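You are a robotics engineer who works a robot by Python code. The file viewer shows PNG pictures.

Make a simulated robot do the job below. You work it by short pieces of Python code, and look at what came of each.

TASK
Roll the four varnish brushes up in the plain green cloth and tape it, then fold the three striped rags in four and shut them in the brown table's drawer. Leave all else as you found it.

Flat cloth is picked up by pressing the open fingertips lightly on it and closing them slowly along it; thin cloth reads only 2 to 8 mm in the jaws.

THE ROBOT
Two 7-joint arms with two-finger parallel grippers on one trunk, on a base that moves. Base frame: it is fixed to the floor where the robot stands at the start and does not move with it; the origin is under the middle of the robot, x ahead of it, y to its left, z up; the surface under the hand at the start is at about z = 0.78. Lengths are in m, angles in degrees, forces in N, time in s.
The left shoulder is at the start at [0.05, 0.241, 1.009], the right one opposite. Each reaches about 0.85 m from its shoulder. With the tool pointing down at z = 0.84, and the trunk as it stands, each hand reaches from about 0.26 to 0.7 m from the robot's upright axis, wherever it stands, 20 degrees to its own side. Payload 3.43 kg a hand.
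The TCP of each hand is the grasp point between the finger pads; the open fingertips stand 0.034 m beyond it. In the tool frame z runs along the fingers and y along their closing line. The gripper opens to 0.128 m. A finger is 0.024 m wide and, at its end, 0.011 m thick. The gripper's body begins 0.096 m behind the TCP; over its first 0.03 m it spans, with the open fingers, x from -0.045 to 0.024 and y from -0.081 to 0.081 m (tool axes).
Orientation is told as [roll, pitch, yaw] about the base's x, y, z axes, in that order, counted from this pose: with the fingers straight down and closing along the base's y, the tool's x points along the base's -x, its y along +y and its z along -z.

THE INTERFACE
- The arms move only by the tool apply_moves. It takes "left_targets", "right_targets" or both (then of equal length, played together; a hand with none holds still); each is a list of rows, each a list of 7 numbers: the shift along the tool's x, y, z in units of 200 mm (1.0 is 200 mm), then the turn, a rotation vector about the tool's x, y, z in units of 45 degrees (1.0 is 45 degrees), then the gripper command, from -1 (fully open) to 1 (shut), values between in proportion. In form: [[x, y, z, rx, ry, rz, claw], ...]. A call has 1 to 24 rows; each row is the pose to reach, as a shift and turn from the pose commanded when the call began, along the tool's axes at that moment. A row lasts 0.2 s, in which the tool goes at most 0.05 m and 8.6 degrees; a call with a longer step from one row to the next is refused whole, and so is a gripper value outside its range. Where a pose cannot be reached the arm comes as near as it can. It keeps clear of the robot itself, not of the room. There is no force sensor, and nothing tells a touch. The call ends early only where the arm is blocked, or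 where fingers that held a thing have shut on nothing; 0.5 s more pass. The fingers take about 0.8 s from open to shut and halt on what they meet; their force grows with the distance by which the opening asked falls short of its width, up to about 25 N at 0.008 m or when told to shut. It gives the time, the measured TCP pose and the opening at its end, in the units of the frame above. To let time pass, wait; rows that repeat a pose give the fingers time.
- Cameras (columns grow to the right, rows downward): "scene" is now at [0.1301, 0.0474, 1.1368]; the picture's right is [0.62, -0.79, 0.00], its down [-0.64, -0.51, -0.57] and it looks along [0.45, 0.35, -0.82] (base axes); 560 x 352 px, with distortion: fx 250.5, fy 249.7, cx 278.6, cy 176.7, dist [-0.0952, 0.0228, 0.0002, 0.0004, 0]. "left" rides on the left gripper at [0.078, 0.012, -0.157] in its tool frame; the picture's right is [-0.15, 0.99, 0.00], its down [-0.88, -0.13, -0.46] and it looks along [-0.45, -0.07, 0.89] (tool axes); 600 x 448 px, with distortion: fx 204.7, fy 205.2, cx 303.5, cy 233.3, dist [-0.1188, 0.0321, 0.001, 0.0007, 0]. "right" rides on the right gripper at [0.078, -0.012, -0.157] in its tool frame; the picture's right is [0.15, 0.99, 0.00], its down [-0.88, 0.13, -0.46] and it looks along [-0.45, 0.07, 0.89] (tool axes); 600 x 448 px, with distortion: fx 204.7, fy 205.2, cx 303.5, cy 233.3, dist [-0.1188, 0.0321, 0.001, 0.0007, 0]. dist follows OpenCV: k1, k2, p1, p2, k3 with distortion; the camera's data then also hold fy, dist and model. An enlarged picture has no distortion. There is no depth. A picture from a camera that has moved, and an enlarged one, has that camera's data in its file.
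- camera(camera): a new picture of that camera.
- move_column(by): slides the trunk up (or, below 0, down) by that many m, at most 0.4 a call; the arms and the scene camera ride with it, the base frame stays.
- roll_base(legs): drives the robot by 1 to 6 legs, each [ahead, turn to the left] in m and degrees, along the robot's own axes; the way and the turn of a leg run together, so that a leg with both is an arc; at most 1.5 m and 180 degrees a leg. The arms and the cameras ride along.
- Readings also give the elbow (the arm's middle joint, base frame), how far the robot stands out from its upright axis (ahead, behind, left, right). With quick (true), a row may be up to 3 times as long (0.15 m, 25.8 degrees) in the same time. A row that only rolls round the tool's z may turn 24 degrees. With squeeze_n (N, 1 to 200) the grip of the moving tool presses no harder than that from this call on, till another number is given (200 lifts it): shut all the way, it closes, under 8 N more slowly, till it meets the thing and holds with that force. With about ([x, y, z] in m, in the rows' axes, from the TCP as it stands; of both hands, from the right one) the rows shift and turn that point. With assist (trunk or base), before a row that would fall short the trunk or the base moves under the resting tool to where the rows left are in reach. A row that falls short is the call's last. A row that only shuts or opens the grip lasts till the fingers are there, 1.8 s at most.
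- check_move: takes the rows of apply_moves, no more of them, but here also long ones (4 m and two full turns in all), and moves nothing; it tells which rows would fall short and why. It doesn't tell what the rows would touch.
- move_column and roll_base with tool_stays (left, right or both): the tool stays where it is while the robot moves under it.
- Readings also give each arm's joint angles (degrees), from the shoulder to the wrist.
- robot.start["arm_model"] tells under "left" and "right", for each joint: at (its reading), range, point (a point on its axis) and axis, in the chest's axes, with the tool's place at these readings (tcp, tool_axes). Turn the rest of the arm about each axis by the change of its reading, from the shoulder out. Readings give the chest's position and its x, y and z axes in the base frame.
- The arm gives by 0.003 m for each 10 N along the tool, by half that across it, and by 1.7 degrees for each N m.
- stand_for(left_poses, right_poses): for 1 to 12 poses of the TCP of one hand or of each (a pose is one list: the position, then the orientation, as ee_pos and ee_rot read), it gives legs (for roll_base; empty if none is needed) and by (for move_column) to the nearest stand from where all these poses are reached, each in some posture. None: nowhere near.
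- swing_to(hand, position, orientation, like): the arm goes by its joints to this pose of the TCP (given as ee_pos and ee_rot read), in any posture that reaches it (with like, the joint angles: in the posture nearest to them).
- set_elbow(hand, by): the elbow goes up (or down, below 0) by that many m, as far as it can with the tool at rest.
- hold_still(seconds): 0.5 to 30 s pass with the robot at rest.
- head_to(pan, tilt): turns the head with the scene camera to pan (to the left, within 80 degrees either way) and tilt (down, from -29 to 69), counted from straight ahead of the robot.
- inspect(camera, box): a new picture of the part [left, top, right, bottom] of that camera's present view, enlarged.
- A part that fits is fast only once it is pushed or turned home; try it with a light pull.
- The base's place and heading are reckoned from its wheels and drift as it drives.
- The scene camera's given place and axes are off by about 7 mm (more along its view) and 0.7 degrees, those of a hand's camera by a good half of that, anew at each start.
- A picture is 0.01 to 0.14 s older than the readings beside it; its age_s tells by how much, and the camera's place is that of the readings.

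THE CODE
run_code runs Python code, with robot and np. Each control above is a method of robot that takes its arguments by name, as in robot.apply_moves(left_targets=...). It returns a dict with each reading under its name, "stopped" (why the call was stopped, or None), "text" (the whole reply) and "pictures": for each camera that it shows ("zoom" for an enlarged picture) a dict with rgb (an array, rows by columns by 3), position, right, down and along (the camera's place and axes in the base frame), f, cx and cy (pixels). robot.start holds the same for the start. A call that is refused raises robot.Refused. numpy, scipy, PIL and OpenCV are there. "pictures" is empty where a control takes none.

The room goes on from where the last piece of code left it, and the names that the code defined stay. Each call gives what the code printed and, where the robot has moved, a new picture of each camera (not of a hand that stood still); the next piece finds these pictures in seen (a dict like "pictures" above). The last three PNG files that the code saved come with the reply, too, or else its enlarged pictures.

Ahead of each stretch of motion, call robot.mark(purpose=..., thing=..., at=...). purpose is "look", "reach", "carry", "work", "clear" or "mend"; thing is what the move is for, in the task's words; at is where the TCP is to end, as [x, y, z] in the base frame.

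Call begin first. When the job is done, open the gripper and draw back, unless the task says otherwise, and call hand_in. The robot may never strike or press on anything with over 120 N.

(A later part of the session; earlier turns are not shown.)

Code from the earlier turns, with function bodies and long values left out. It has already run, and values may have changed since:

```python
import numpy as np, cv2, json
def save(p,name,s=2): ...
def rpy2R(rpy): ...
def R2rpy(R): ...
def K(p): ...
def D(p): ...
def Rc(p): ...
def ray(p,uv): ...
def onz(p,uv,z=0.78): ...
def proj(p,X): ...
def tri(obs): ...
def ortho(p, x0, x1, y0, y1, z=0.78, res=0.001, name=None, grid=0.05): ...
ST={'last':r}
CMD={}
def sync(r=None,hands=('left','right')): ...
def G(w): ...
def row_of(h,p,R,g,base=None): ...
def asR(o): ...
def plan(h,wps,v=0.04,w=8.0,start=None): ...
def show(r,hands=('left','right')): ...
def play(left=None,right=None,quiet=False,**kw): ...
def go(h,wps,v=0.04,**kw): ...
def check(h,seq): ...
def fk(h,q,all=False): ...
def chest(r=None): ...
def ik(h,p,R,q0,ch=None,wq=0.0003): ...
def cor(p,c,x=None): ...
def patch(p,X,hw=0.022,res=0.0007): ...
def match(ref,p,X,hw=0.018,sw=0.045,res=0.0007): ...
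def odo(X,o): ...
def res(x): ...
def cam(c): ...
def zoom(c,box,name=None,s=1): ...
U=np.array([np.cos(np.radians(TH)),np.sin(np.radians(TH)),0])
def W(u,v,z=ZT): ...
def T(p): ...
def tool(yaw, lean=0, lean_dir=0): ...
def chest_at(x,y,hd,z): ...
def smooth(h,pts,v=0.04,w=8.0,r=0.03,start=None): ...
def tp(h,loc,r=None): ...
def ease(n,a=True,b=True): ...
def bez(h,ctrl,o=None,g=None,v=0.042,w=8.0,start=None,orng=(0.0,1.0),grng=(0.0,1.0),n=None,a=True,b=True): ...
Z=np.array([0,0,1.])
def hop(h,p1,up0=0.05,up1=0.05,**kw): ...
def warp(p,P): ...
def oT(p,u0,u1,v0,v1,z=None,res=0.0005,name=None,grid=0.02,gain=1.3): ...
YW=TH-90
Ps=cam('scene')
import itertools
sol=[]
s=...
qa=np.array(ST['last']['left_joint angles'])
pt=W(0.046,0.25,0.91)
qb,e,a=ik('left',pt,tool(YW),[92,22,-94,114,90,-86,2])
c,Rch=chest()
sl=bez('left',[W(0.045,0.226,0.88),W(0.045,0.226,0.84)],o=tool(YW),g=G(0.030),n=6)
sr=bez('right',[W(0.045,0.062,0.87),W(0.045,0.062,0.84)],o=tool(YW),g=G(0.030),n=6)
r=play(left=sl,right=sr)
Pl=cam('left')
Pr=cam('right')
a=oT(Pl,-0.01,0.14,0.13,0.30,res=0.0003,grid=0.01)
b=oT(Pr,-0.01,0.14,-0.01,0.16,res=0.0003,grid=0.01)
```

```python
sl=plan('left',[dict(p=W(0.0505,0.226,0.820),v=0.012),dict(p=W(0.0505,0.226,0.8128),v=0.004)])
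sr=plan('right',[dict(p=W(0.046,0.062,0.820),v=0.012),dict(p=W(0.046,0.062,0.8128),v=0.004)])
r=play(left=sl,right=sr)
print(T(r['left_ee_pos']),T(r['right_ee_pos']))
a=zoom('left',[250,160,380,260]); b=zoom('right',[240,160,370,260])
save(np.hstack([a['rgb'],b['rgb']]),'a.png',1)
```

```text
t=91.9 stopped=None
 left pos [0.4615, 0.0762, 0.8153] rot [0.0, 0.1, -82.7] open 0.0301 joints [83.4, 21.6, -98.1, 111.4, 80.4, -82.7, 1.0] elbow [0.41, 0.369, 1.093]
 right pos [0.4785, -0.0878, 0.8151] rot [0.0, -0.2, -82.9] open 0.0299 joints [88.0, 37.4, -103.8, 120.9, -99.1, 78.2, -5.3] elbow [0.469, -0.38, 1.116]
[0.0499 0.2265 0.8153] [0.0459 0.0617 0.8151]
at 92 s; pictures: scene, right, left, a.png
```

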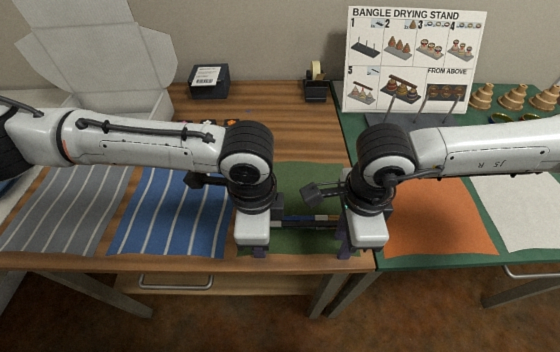

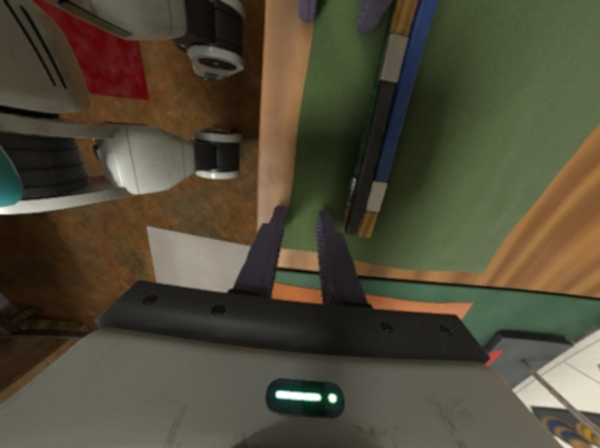

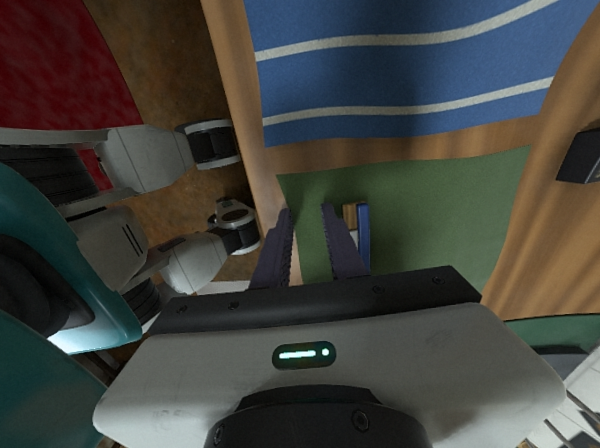

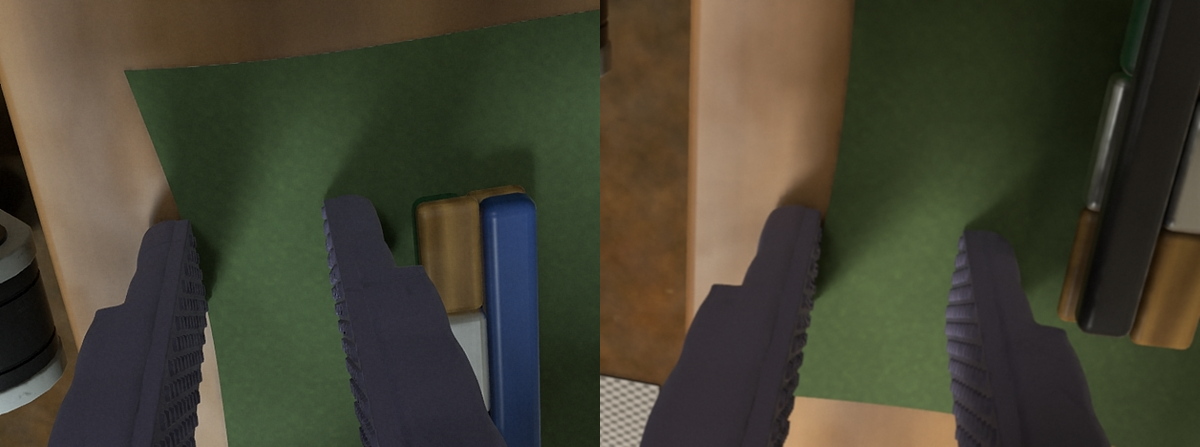

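```python
def pinch_seq(h,d,w0=0.030,k=1.0,dz=0.0):
    """close from w0; hand moves along d by k*half the closure"""
    p,R,g=CMD[h]; ws=list(np.arange(w0-0.004,0.005,-0.004))+[0.0]
    out=[(p+np.array(d)*k*(w0-max(w_,0.003))/2+Z*dz,R,G(w_)) for w_ in ws]
    return out+[out[-1]]
robot.mark(purpose="work",thing="green cloth's near edge",at=list(W(0.062,0.226,0.815)))
r=play(left=pinch_seq('left',U,k=0.8,dz=0.0005),right=pinch_seq('right',U,k=0.8,dz=0.0005))
print(T(r['left_ee_pos']),T(r['right_ee_pos']))
a=zoom('left',[250,160,380,260]); b=zoom('right',[240,160,370,260])
save(np.hstack([a['rgb'],b['rgb']]),'a.png',1)
zoom('scene',[225,195,375,275],'b.png',2);
```

```text
t=93.6 stopped=None
 left pos [0.4715, 0.0767, 0.8154] rot [0.0, -0.2, -83.0] open 0.0018 joints [83.4, 21.5, -97.7, 109.5, 80.8, -82.4, -1.1] elbow [0.41, 0.369, 1.093]
 right pos [0.488, -0.0858, 0.8151] rot [-0.1, -0.2, -82.6] open 0.0064 joints [88.1, 36.9, -103.5, 118.8, -98.5, 78.2, -7.2] elbow [0.47, -0.378, 1.116]
[0.0599 0.2257 0.8154] [0.0556 0.0624 0.8151]
at 94 s; pictures: scene, right, left, a.png, b.png
```

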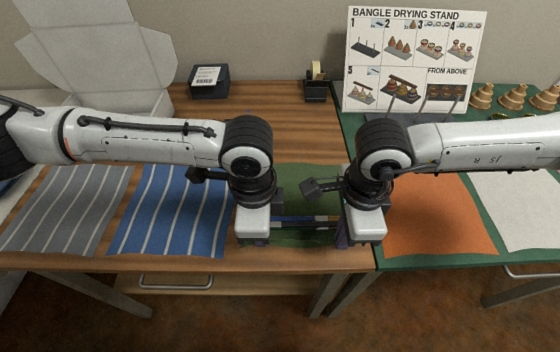

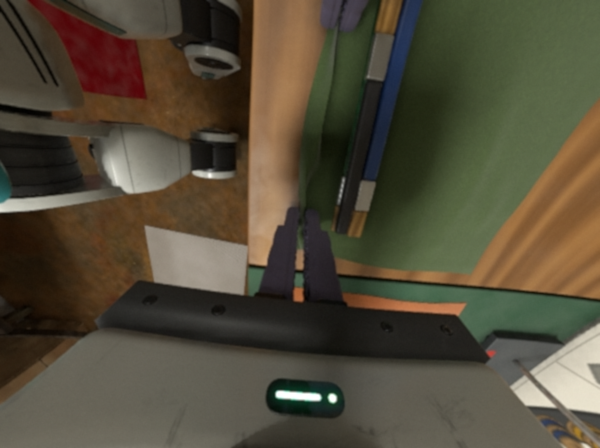

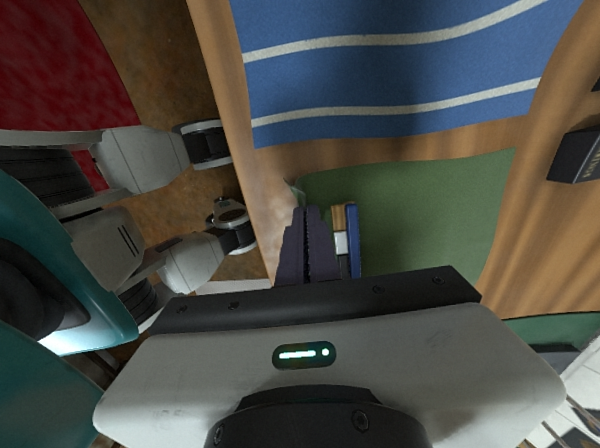

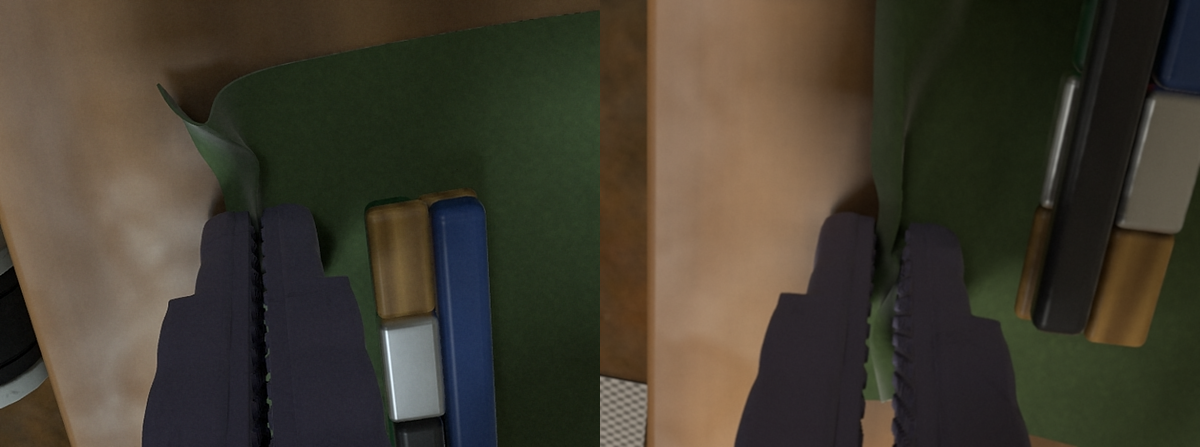

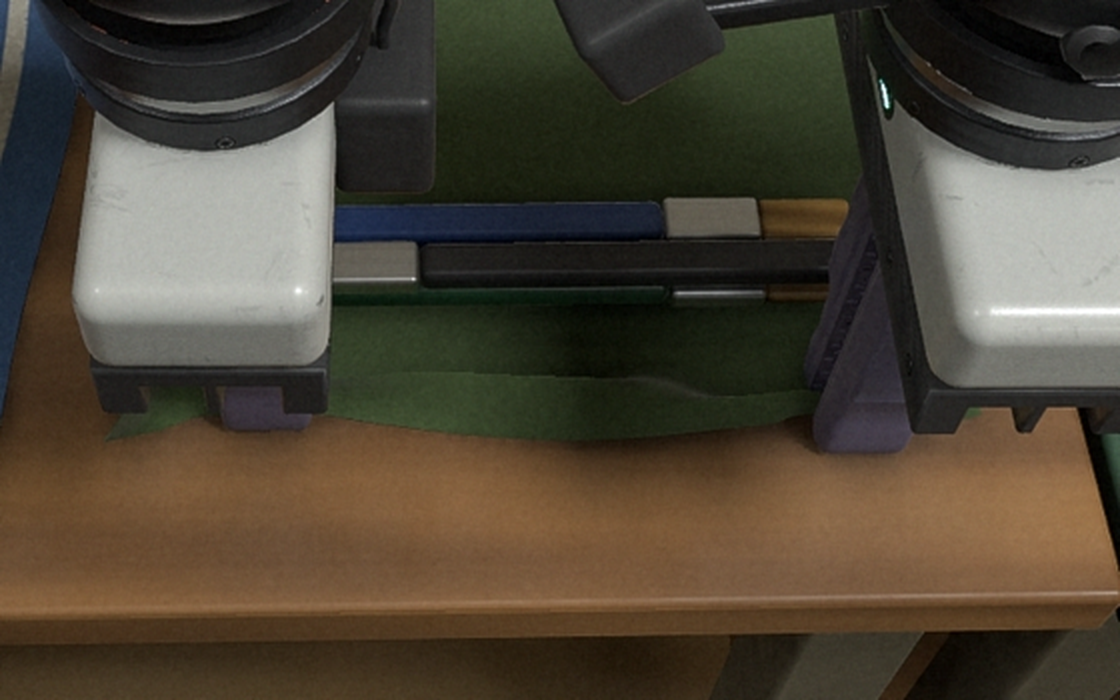

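```python
ZC=0.8152
robot.mark(purpose="work",thing="green cloth's near edge, over the brushes",at=list(W(0.095,0.226,ZC+0.021)))
pts=[(0.064,0.008),(0.069,0.016),(0.076,0.0215),(0.086,0.023),(0.095,0.021)]
sl=[(W(u,0.226,ZC+h),tool(YW),1.0) for u,h in pts]
sr=[(W(u-0.002*(i<2),0.062,ZC+h),tool(YW),1.0) for i,(u,h) in enumerate(pts)]
r=play(left=sl,right=sr)
a=zoom('left',[250,150,380,260]); b=zoom('right',[240,150,370,260])
save(np.hstack([a['rgb'],b['rgb']]),'a.png',1)
zoom('scene',[225,195,375,275],'b.png',2);
```

```text
t=95.1 stopped=None
 left pos [0.5057, 0.0816, 0.8359] rot [0.0, -0.1, -83.0] open 0.0018 joints [85.2, 21.0, -95.1, 103.3, 84.1, -84.3, -7.3] elbow [0.413, 0.366, 1.103]
 right pos [0.527, -0.0815, 0.8363] rot [-0.1, -0.2, -82.6] open 0.0018 joints [90.0, 35.6, -100.8, 111.4, -93.9, 80.2, -14.1] elbow [0.473, -0.371, 1.126]
at 95 s; pictures: scene, right, left, a.png, b.png
```

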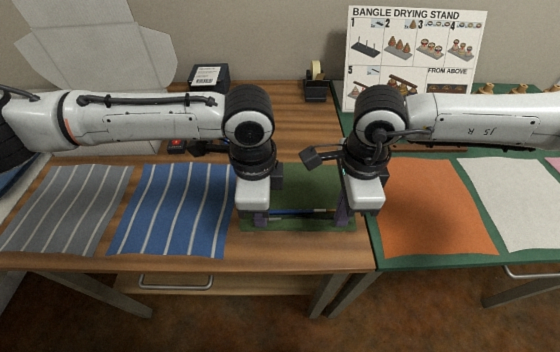

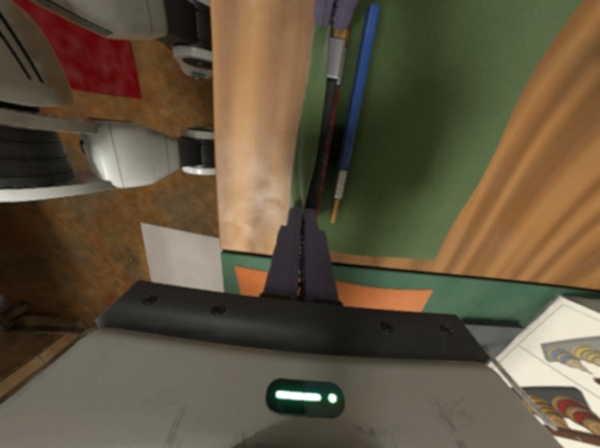

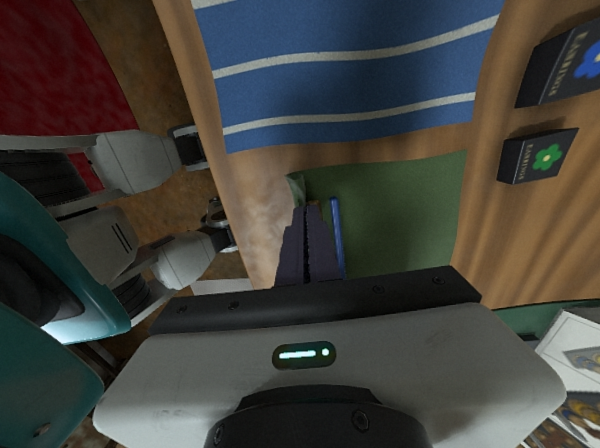

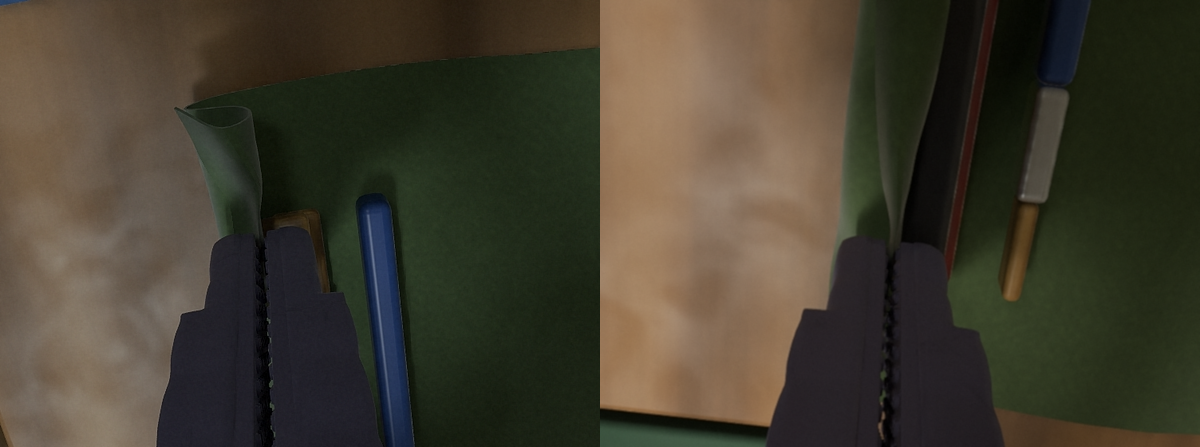

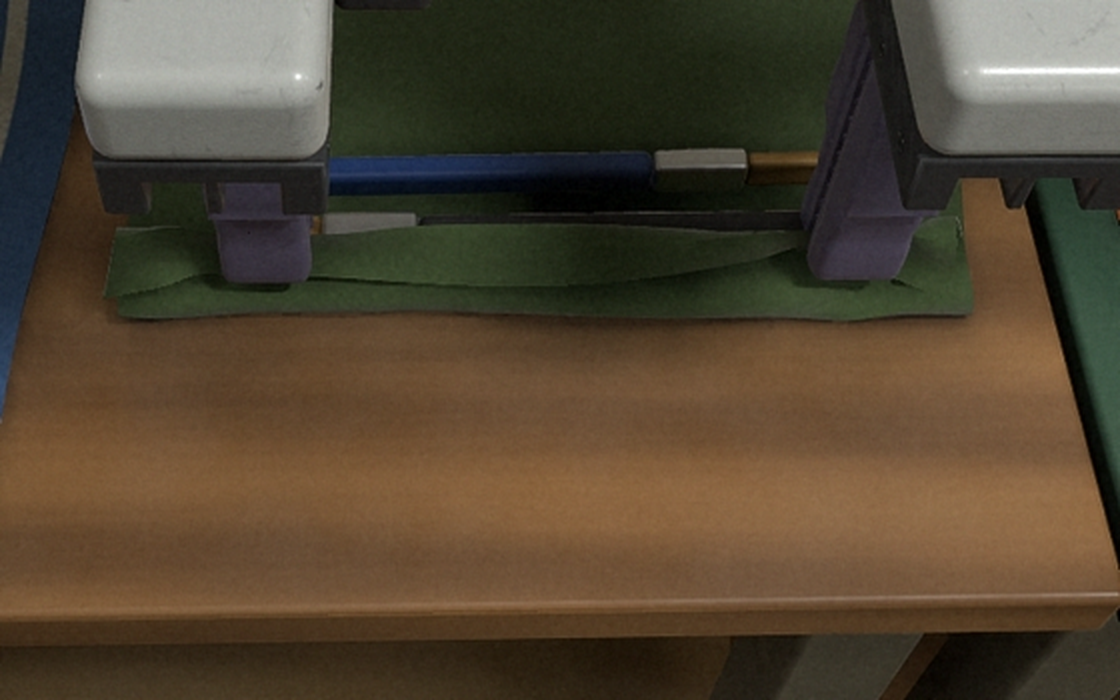

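```python
Pl=cam('left'); Pr=cam('right')
a=zoom('left',[260,160,370,250]); b=zoom('right',[260,0,400,240]); 
A=oT(a,0.05,0.16,0.17,0.29,z=0.792,res=0.0002,grid=0.01,gain=1.8); B=oT(b,0.05,0.16,0.03,0.24,z=0.792,res=0.0002,grid=0.01,gain=1.8)
save(A,'a.png',1); save(B,'b.png',1)
c=zoom('right',[290,0,400,80],'c.png',2)
```

```text
at 95 s; pictures: a.png, b.png, c.png
```

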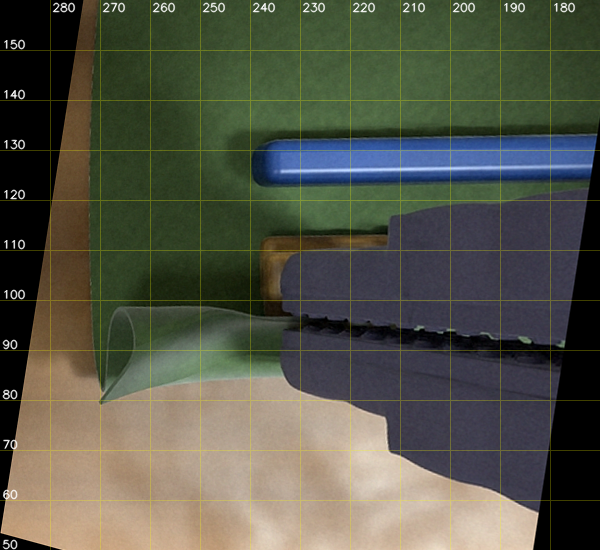

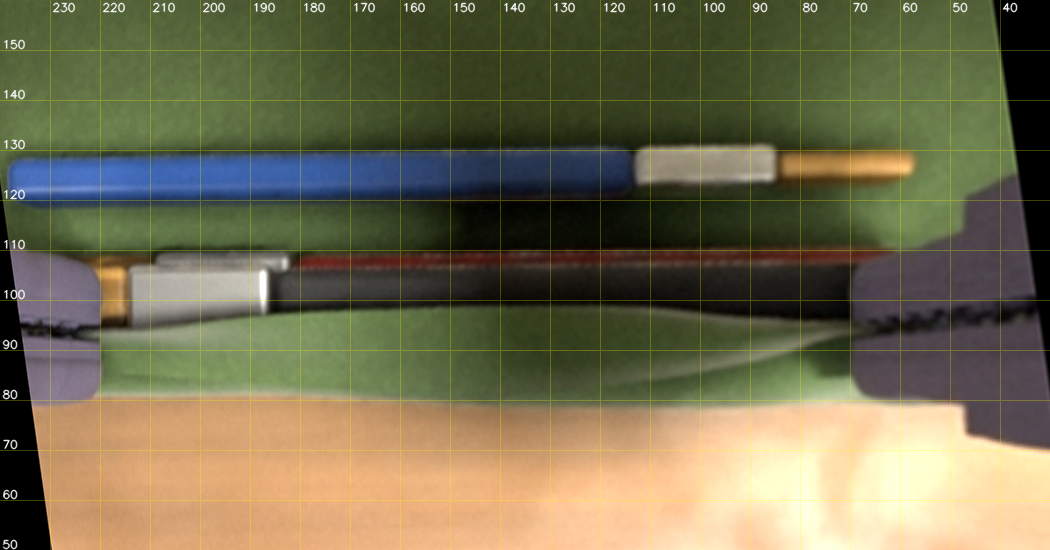

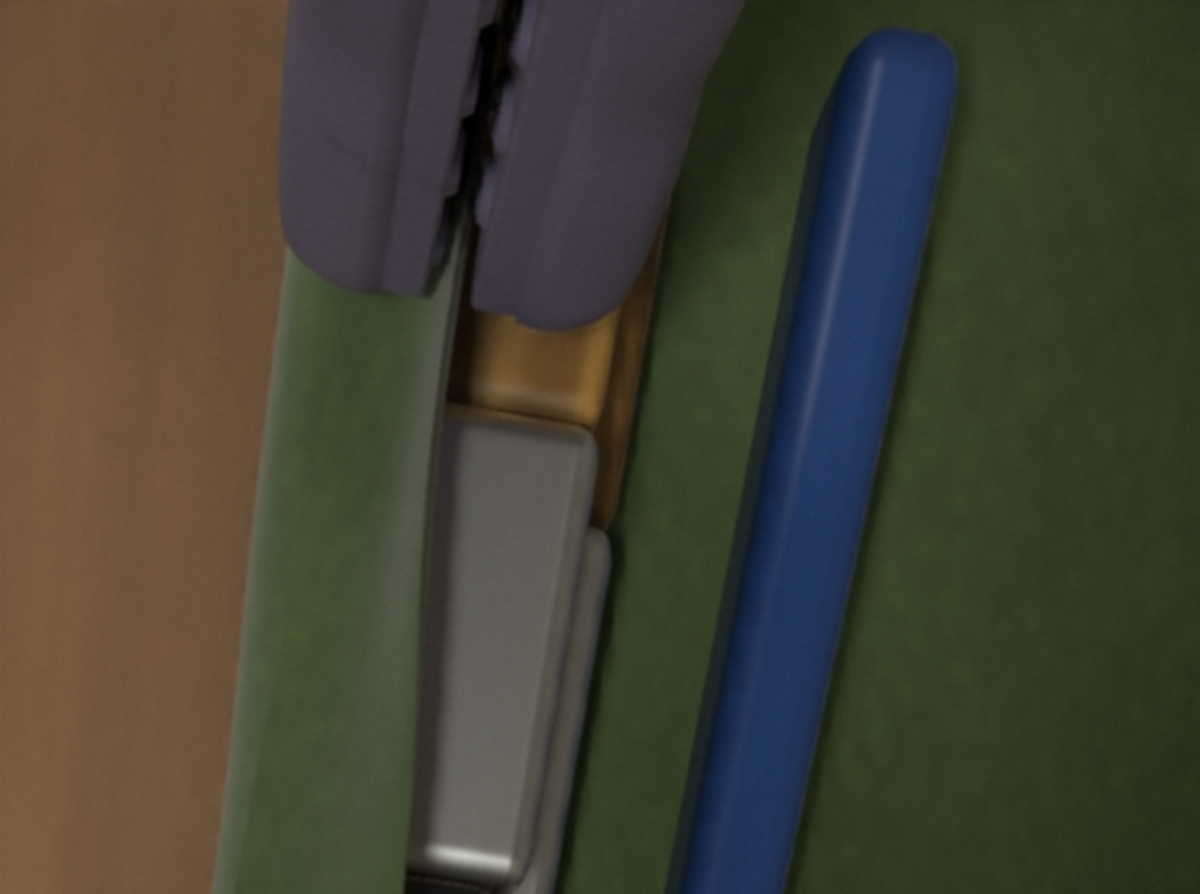

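```python
robot.mark(purpose="work",thing="green cloth's flap, over the brushes",at=list(W(0.122,0.226,ZC+0.022)))
pts=[(0.098,0.023),(0.100,0.024),(0.102,0.024),(0.108,0.024),(0.115,0.0235),(0.122,0.022)]
sl=[(W(u,0.226,ZC+h),tool(YW),G(0.016)) for u,h in pts]
sr=[(W(u,0.062,ZC+h),tool(YW),G(0.016)) for u,h in pts]
r=play(left=sl,right=sr)
def look3(lb=[250,150,380,260],rb=[240,150,370,260],sb=[225,180,375,260]):
    a=zoom('left',lb); b=zoom('right',rb)
    im=np.hstack([a['rgb'],b['rgb']]); save(np.clip(im*1.5,0,255).astype(np.uint8),'a.png',1)
    c=zoom('scene',sb); save(np.clip(c['rgb']*1.4,0,255).astype(np.uint8),'b.png',2); return a,b,c
look3();
```

```text
t=97.0 stopped=None
 left pos [0.533, 0.0853, 0.8366] rot [0.0, -0.1, -83.0] open 0.0159 joints [85.2, 19.9, -94.5, 97.2, 84.8, -84.5, -12.4] elbow [0.415, 0.361, 1.103]
 right pos [0.5531, -0.0783, 0.8377] rot [-0.2, -0.2, -82.5] open 0.0159 joints [89.8, 34.0, -100.1, 105.4, -92.7, 80.5, -18.7] elbow [0.477, -0.363, 1.125]
at 97 s; pictures: scene, right, left, a.png, b.png
```

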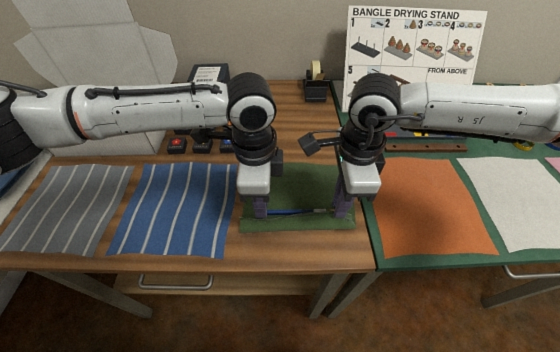

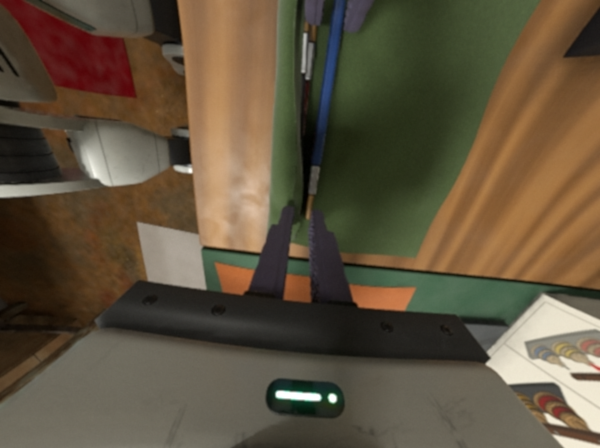

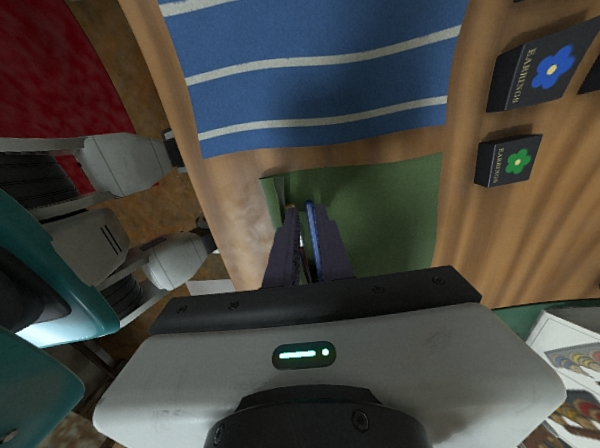

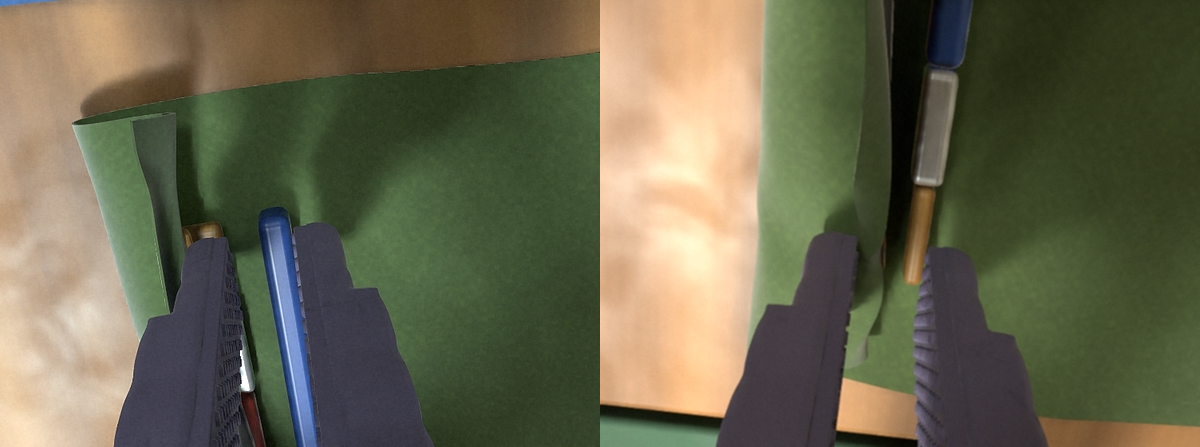

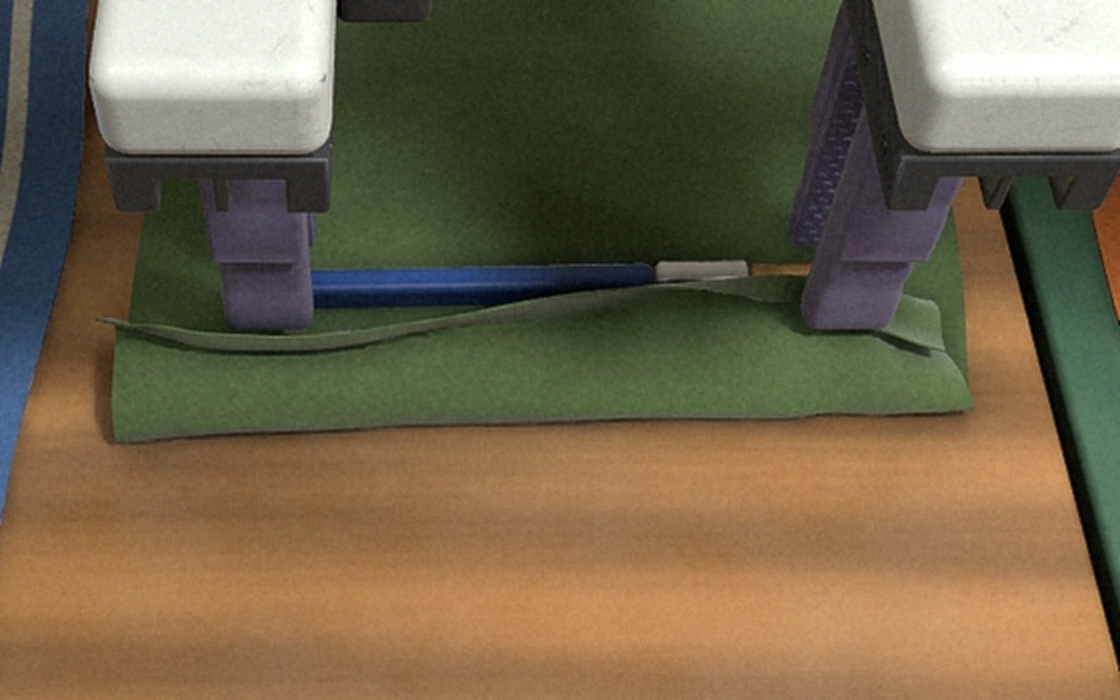

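```python
a,b,c=look3()
def TT(X): t=T(X); t[2]-=0.7812; return (t*1000).round(1)
X,e=tri([(a,(133,121)),(c,(49,160))]); print('hem corner L',TT(X),e)
X,e=tri([(a,(177,114)),(c,(62,160))]); print('hem fold L',TT(X),e)
d=zoom('right',[260,0,360,75]); e_=zoom('right',[255,60,355,135]); f=zoom('right',[255,130,355,205]); g_=zoom('right',[260,195,340,255])
save(np.clip(np.vstack([np.hstack([d['rgb'],e_['rgb']]),np.hstack([f['rgb'],g_['rgb']])])*1.5,0,255).astype(np.uint8),'a.png',1)
c1=zoom('scene',[232,195,302,240]); c2=zoom('scene',[295,195,365,240])
save(np.clip(np.vstack([c1['rgb'],c2['rgb']])*1.5,0,255).astype(np.uint8),'b.png',2)
a2=zoom('left',[250,160,330,220]); save(np.clip(a2['rgb']*1.6,0,255).astype(np.uint8),'c.png',2)
```

```text
hem corner L [ 99.1 272.4  31.7] [array([-1.3, -1.8]), array([ 0.7, -0.4])]
hem fold L [107.9 268.6  15.4] [array([0.8, 1.1]), array([-0.6,  0.3])]
at 97 s; pictures: a.png, b.png, c.png
```

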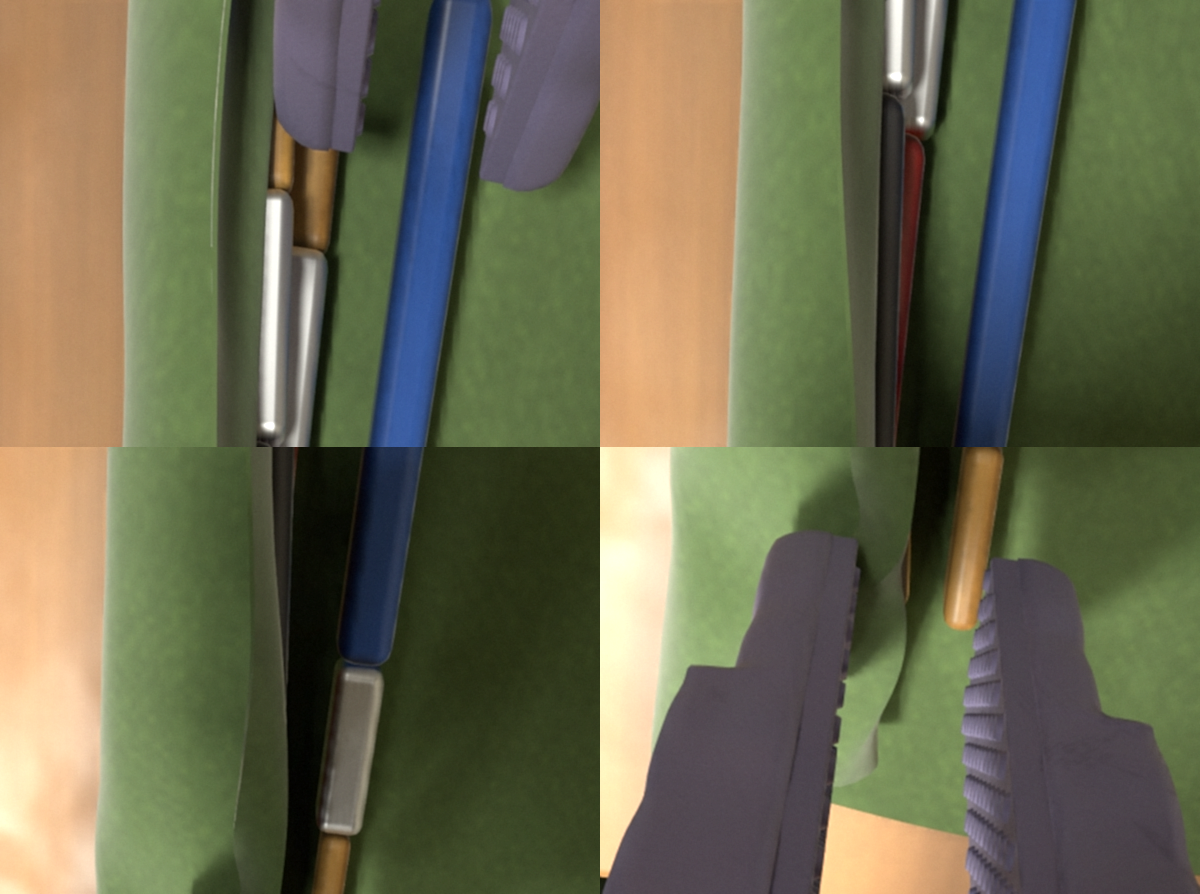

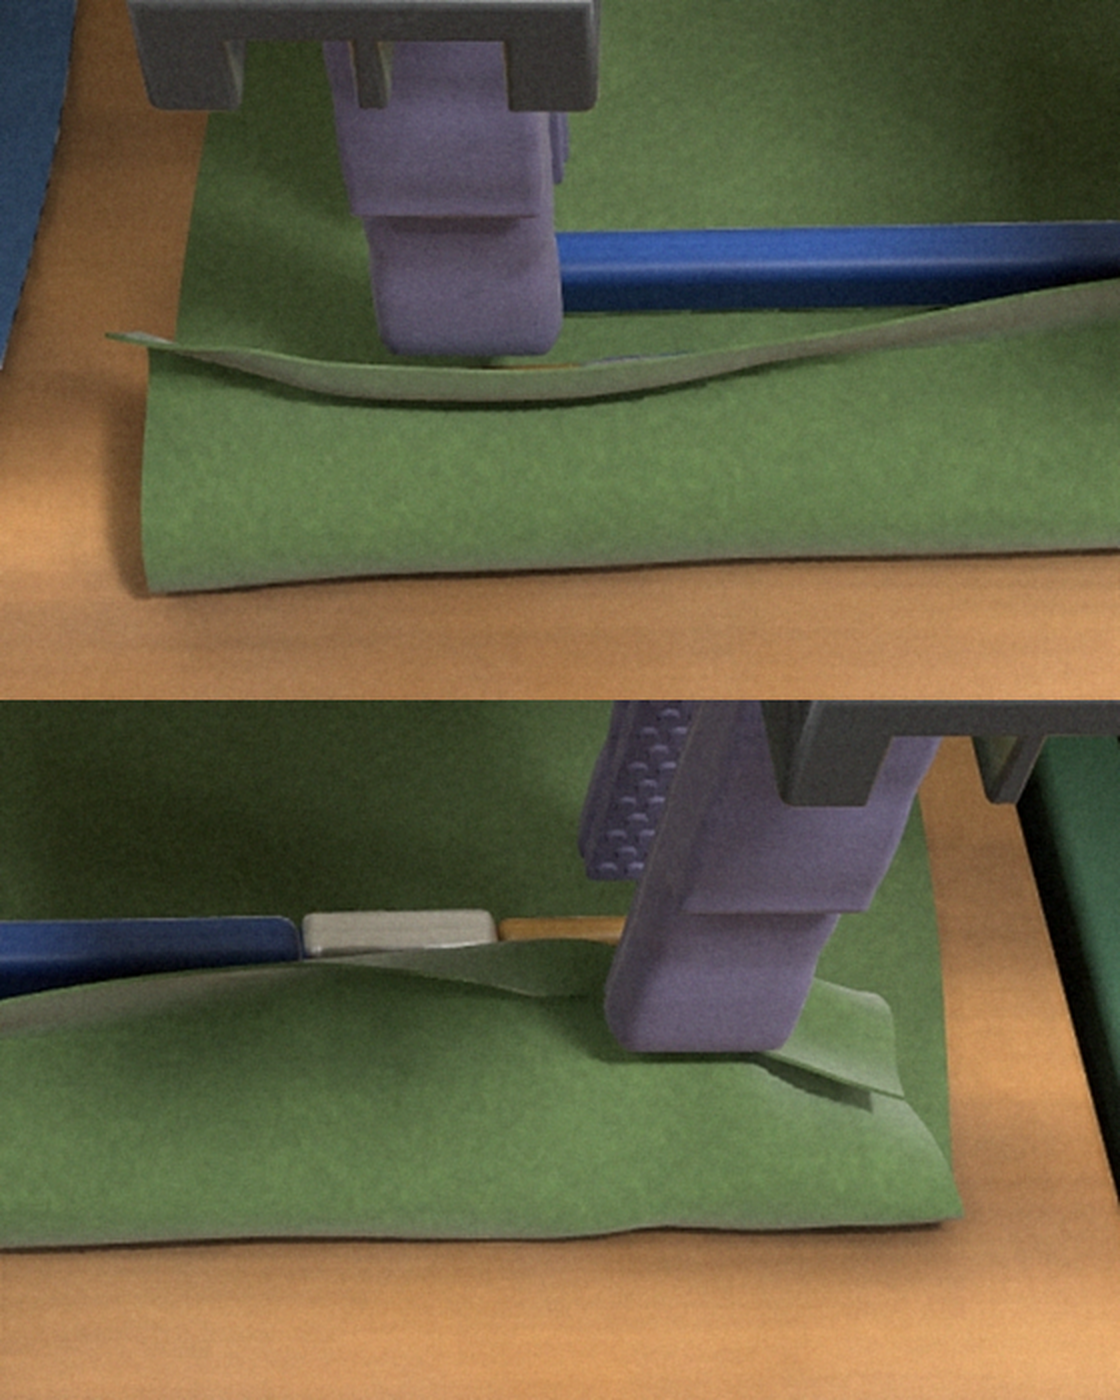

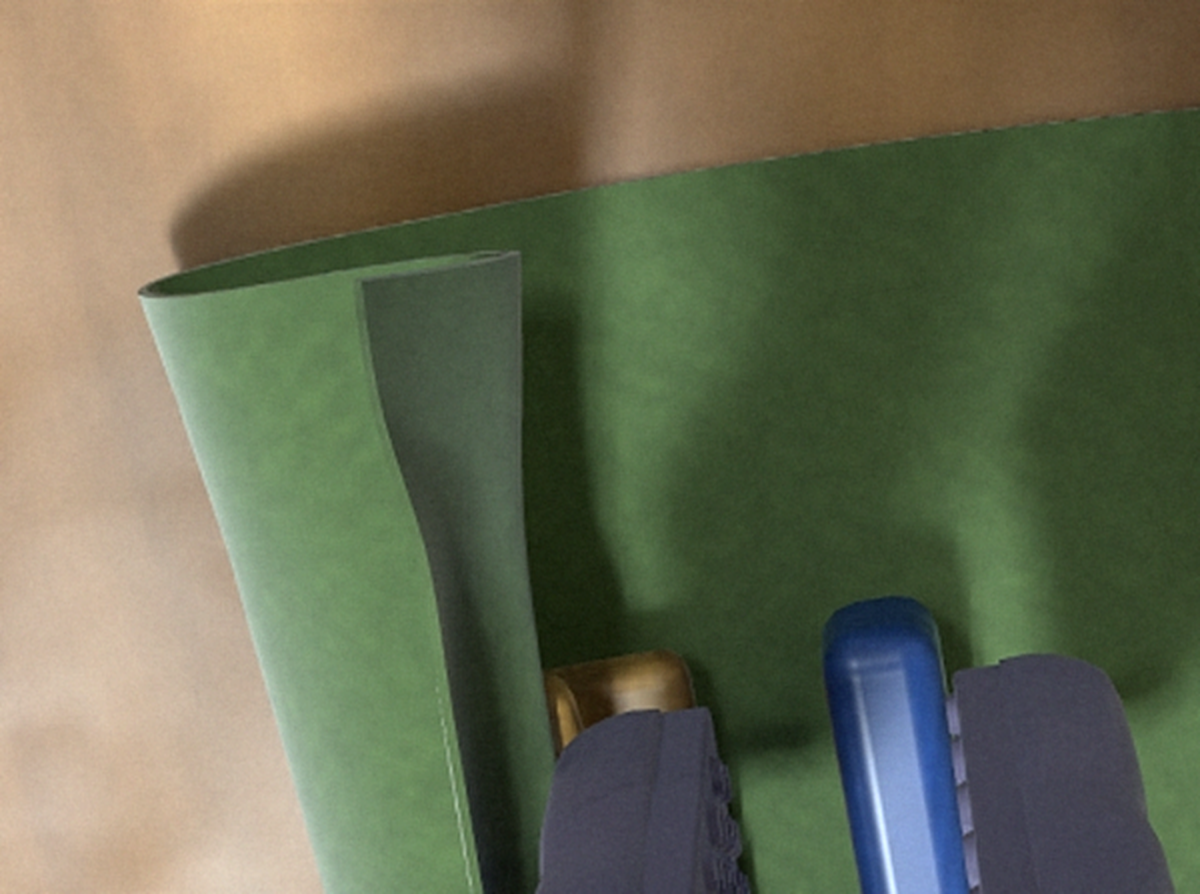

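```python
robot.mark(purpose="work",thing="green cloth's flap, over the brushes",at=list(W(0.121,0.224,ZC+0.015)))
Rw=tool(YW)
ptsL=[(0.122,0.034,0.012),(0.112,0.041,0.006),(0.094,0.041,0),(0.080,0.036,0),(0.076,0.026,0),(0.079,0.0205,0),(0.088,0.0198,0),(0.098,0.0198,0),(0.108,0.0198,0),(0.117,0.019,0),(0.123,0.0165,0),(0.124,0.0150,0)]
sl=[(W(u,0.224,ZC+h),Rw,G(w_)) for u,h,w_ in ptsL]
ptsR=[(0.122,0.022)]*6+[(0.123,0.021),(0.125,0.020),(0.128,0.0195),(0.131,0.0185),(0.133,0.0165),(0.134,0.0155)]
sr=[(W(u,0.062,ZC+h),Rw,G(0.016)) for u,h in ptsR]
r=play(left=sl,right=sr)
look3();
```

```text
t=100.0 stopped=None
 left pos [0.5347, 0.0833, 0.8305] rot [0.1, -0.2, -83.0] open 0.0000 joints [85.2, 19.4, -95.1, 96.5, 84.7, -83.7, -12.6] elbow [0.416, 0.358, 1.1]
 right pos [0.5653, -0.0764, 0.8336] rot [-0.2, -0.2, -82.5] open 0.0161 joints [90.5, 32.9, -101.0, 102.3, -91.8, 79.7, -20.8] elbow [0.479, -0.358, 1.125]
at 100 s; pictures: scene, right, left, a.png, b.png
```

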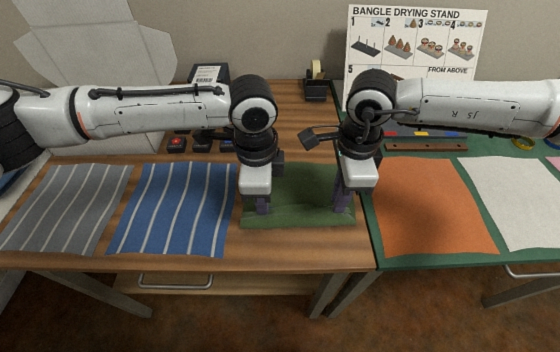

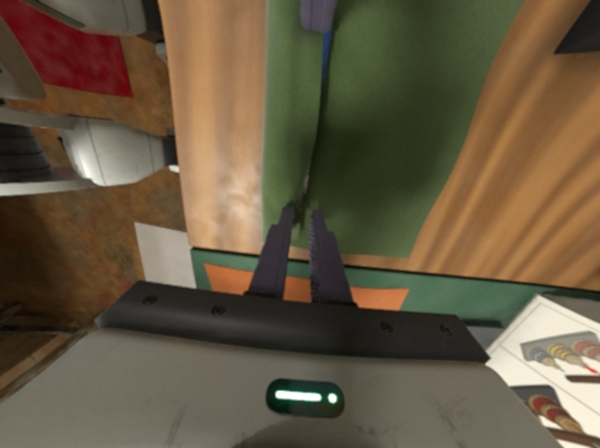

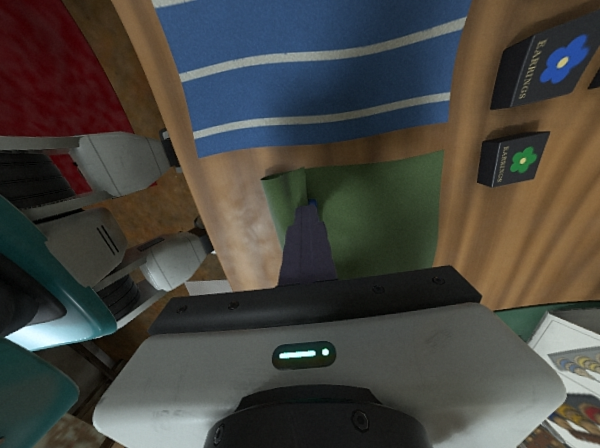

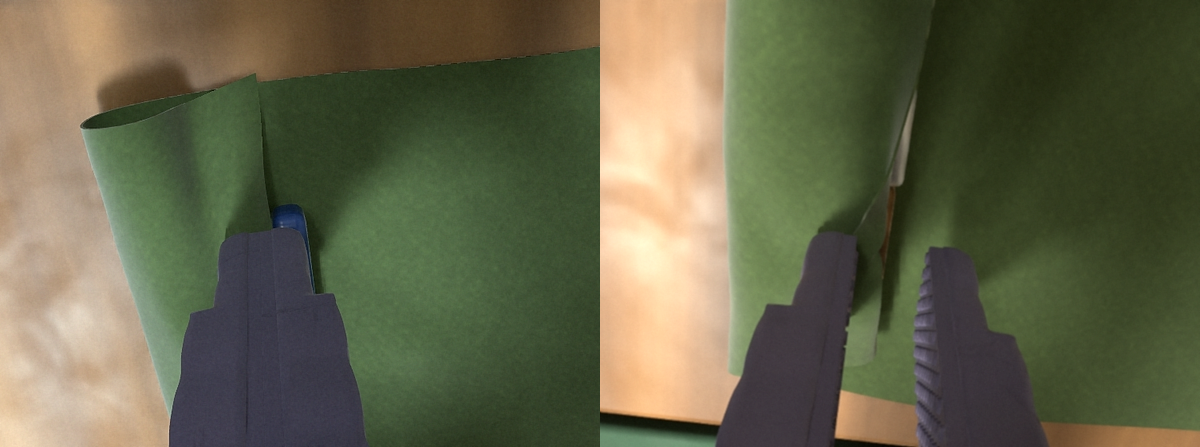

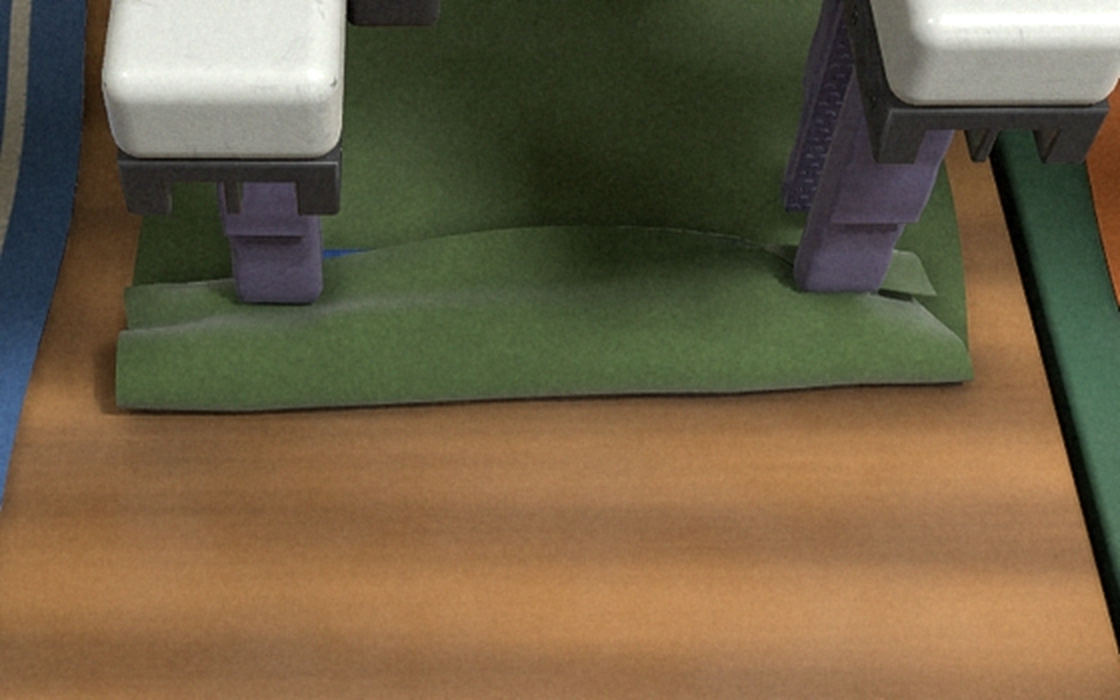

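```python
robot.mark(purpose="reach",thing="green cloth's far edge",at=list(W(0.263,0.236,ZC)))
sl=hop('left',W(0.262,0.236,0.838),0.04,0.03,g=G(0.025),v=0.035,grng=(0.3,1))
sr=hop('right',W(0.262,0.056,0.838),0.04,0.03,g=G(0.025),v=0.035,grng=(0.3,1))
r=play(left=sl,right=sr)
Pl=cam('left'); Pr=cam('right')
a=oT(Pl,0.06,0.31,0.13,0.30,res=0.0003,grid=0.01); b=oT(Pr,0.06,0.31,-0.01,0.16,res=0.0003,grid=0.01)
save(np.hstack([a,b]),'a.png',1)
c=zoom('scene',[225,170,375,250]); save(np.clip(c['rgb']*1.4,0,255).astype(np.uint8),'b.png',2)
```

```text
t=101.7 stopped=None
 left pos [0.6696, 0.112, 0.8373] rot [-0.3, -0.1, -82.9] open 0.0246 joints [85.7, 7.4, -93.5, 56.1, 89.0, -84.4, -41.2] elbow [0.435, 0.296, 1.104]
 right pos [0.6928, -0.0662, 0.8379] rot [-0.3, -0.1, -82.6] open 0.0248 joints [88.4, 19.8, -98.1, 65.2, -87.6, 81.8, -44.8] elbow [0.498, -0.289, 1.117]
at 102 s; pictures: scene, right, left, a.png, b.png
```

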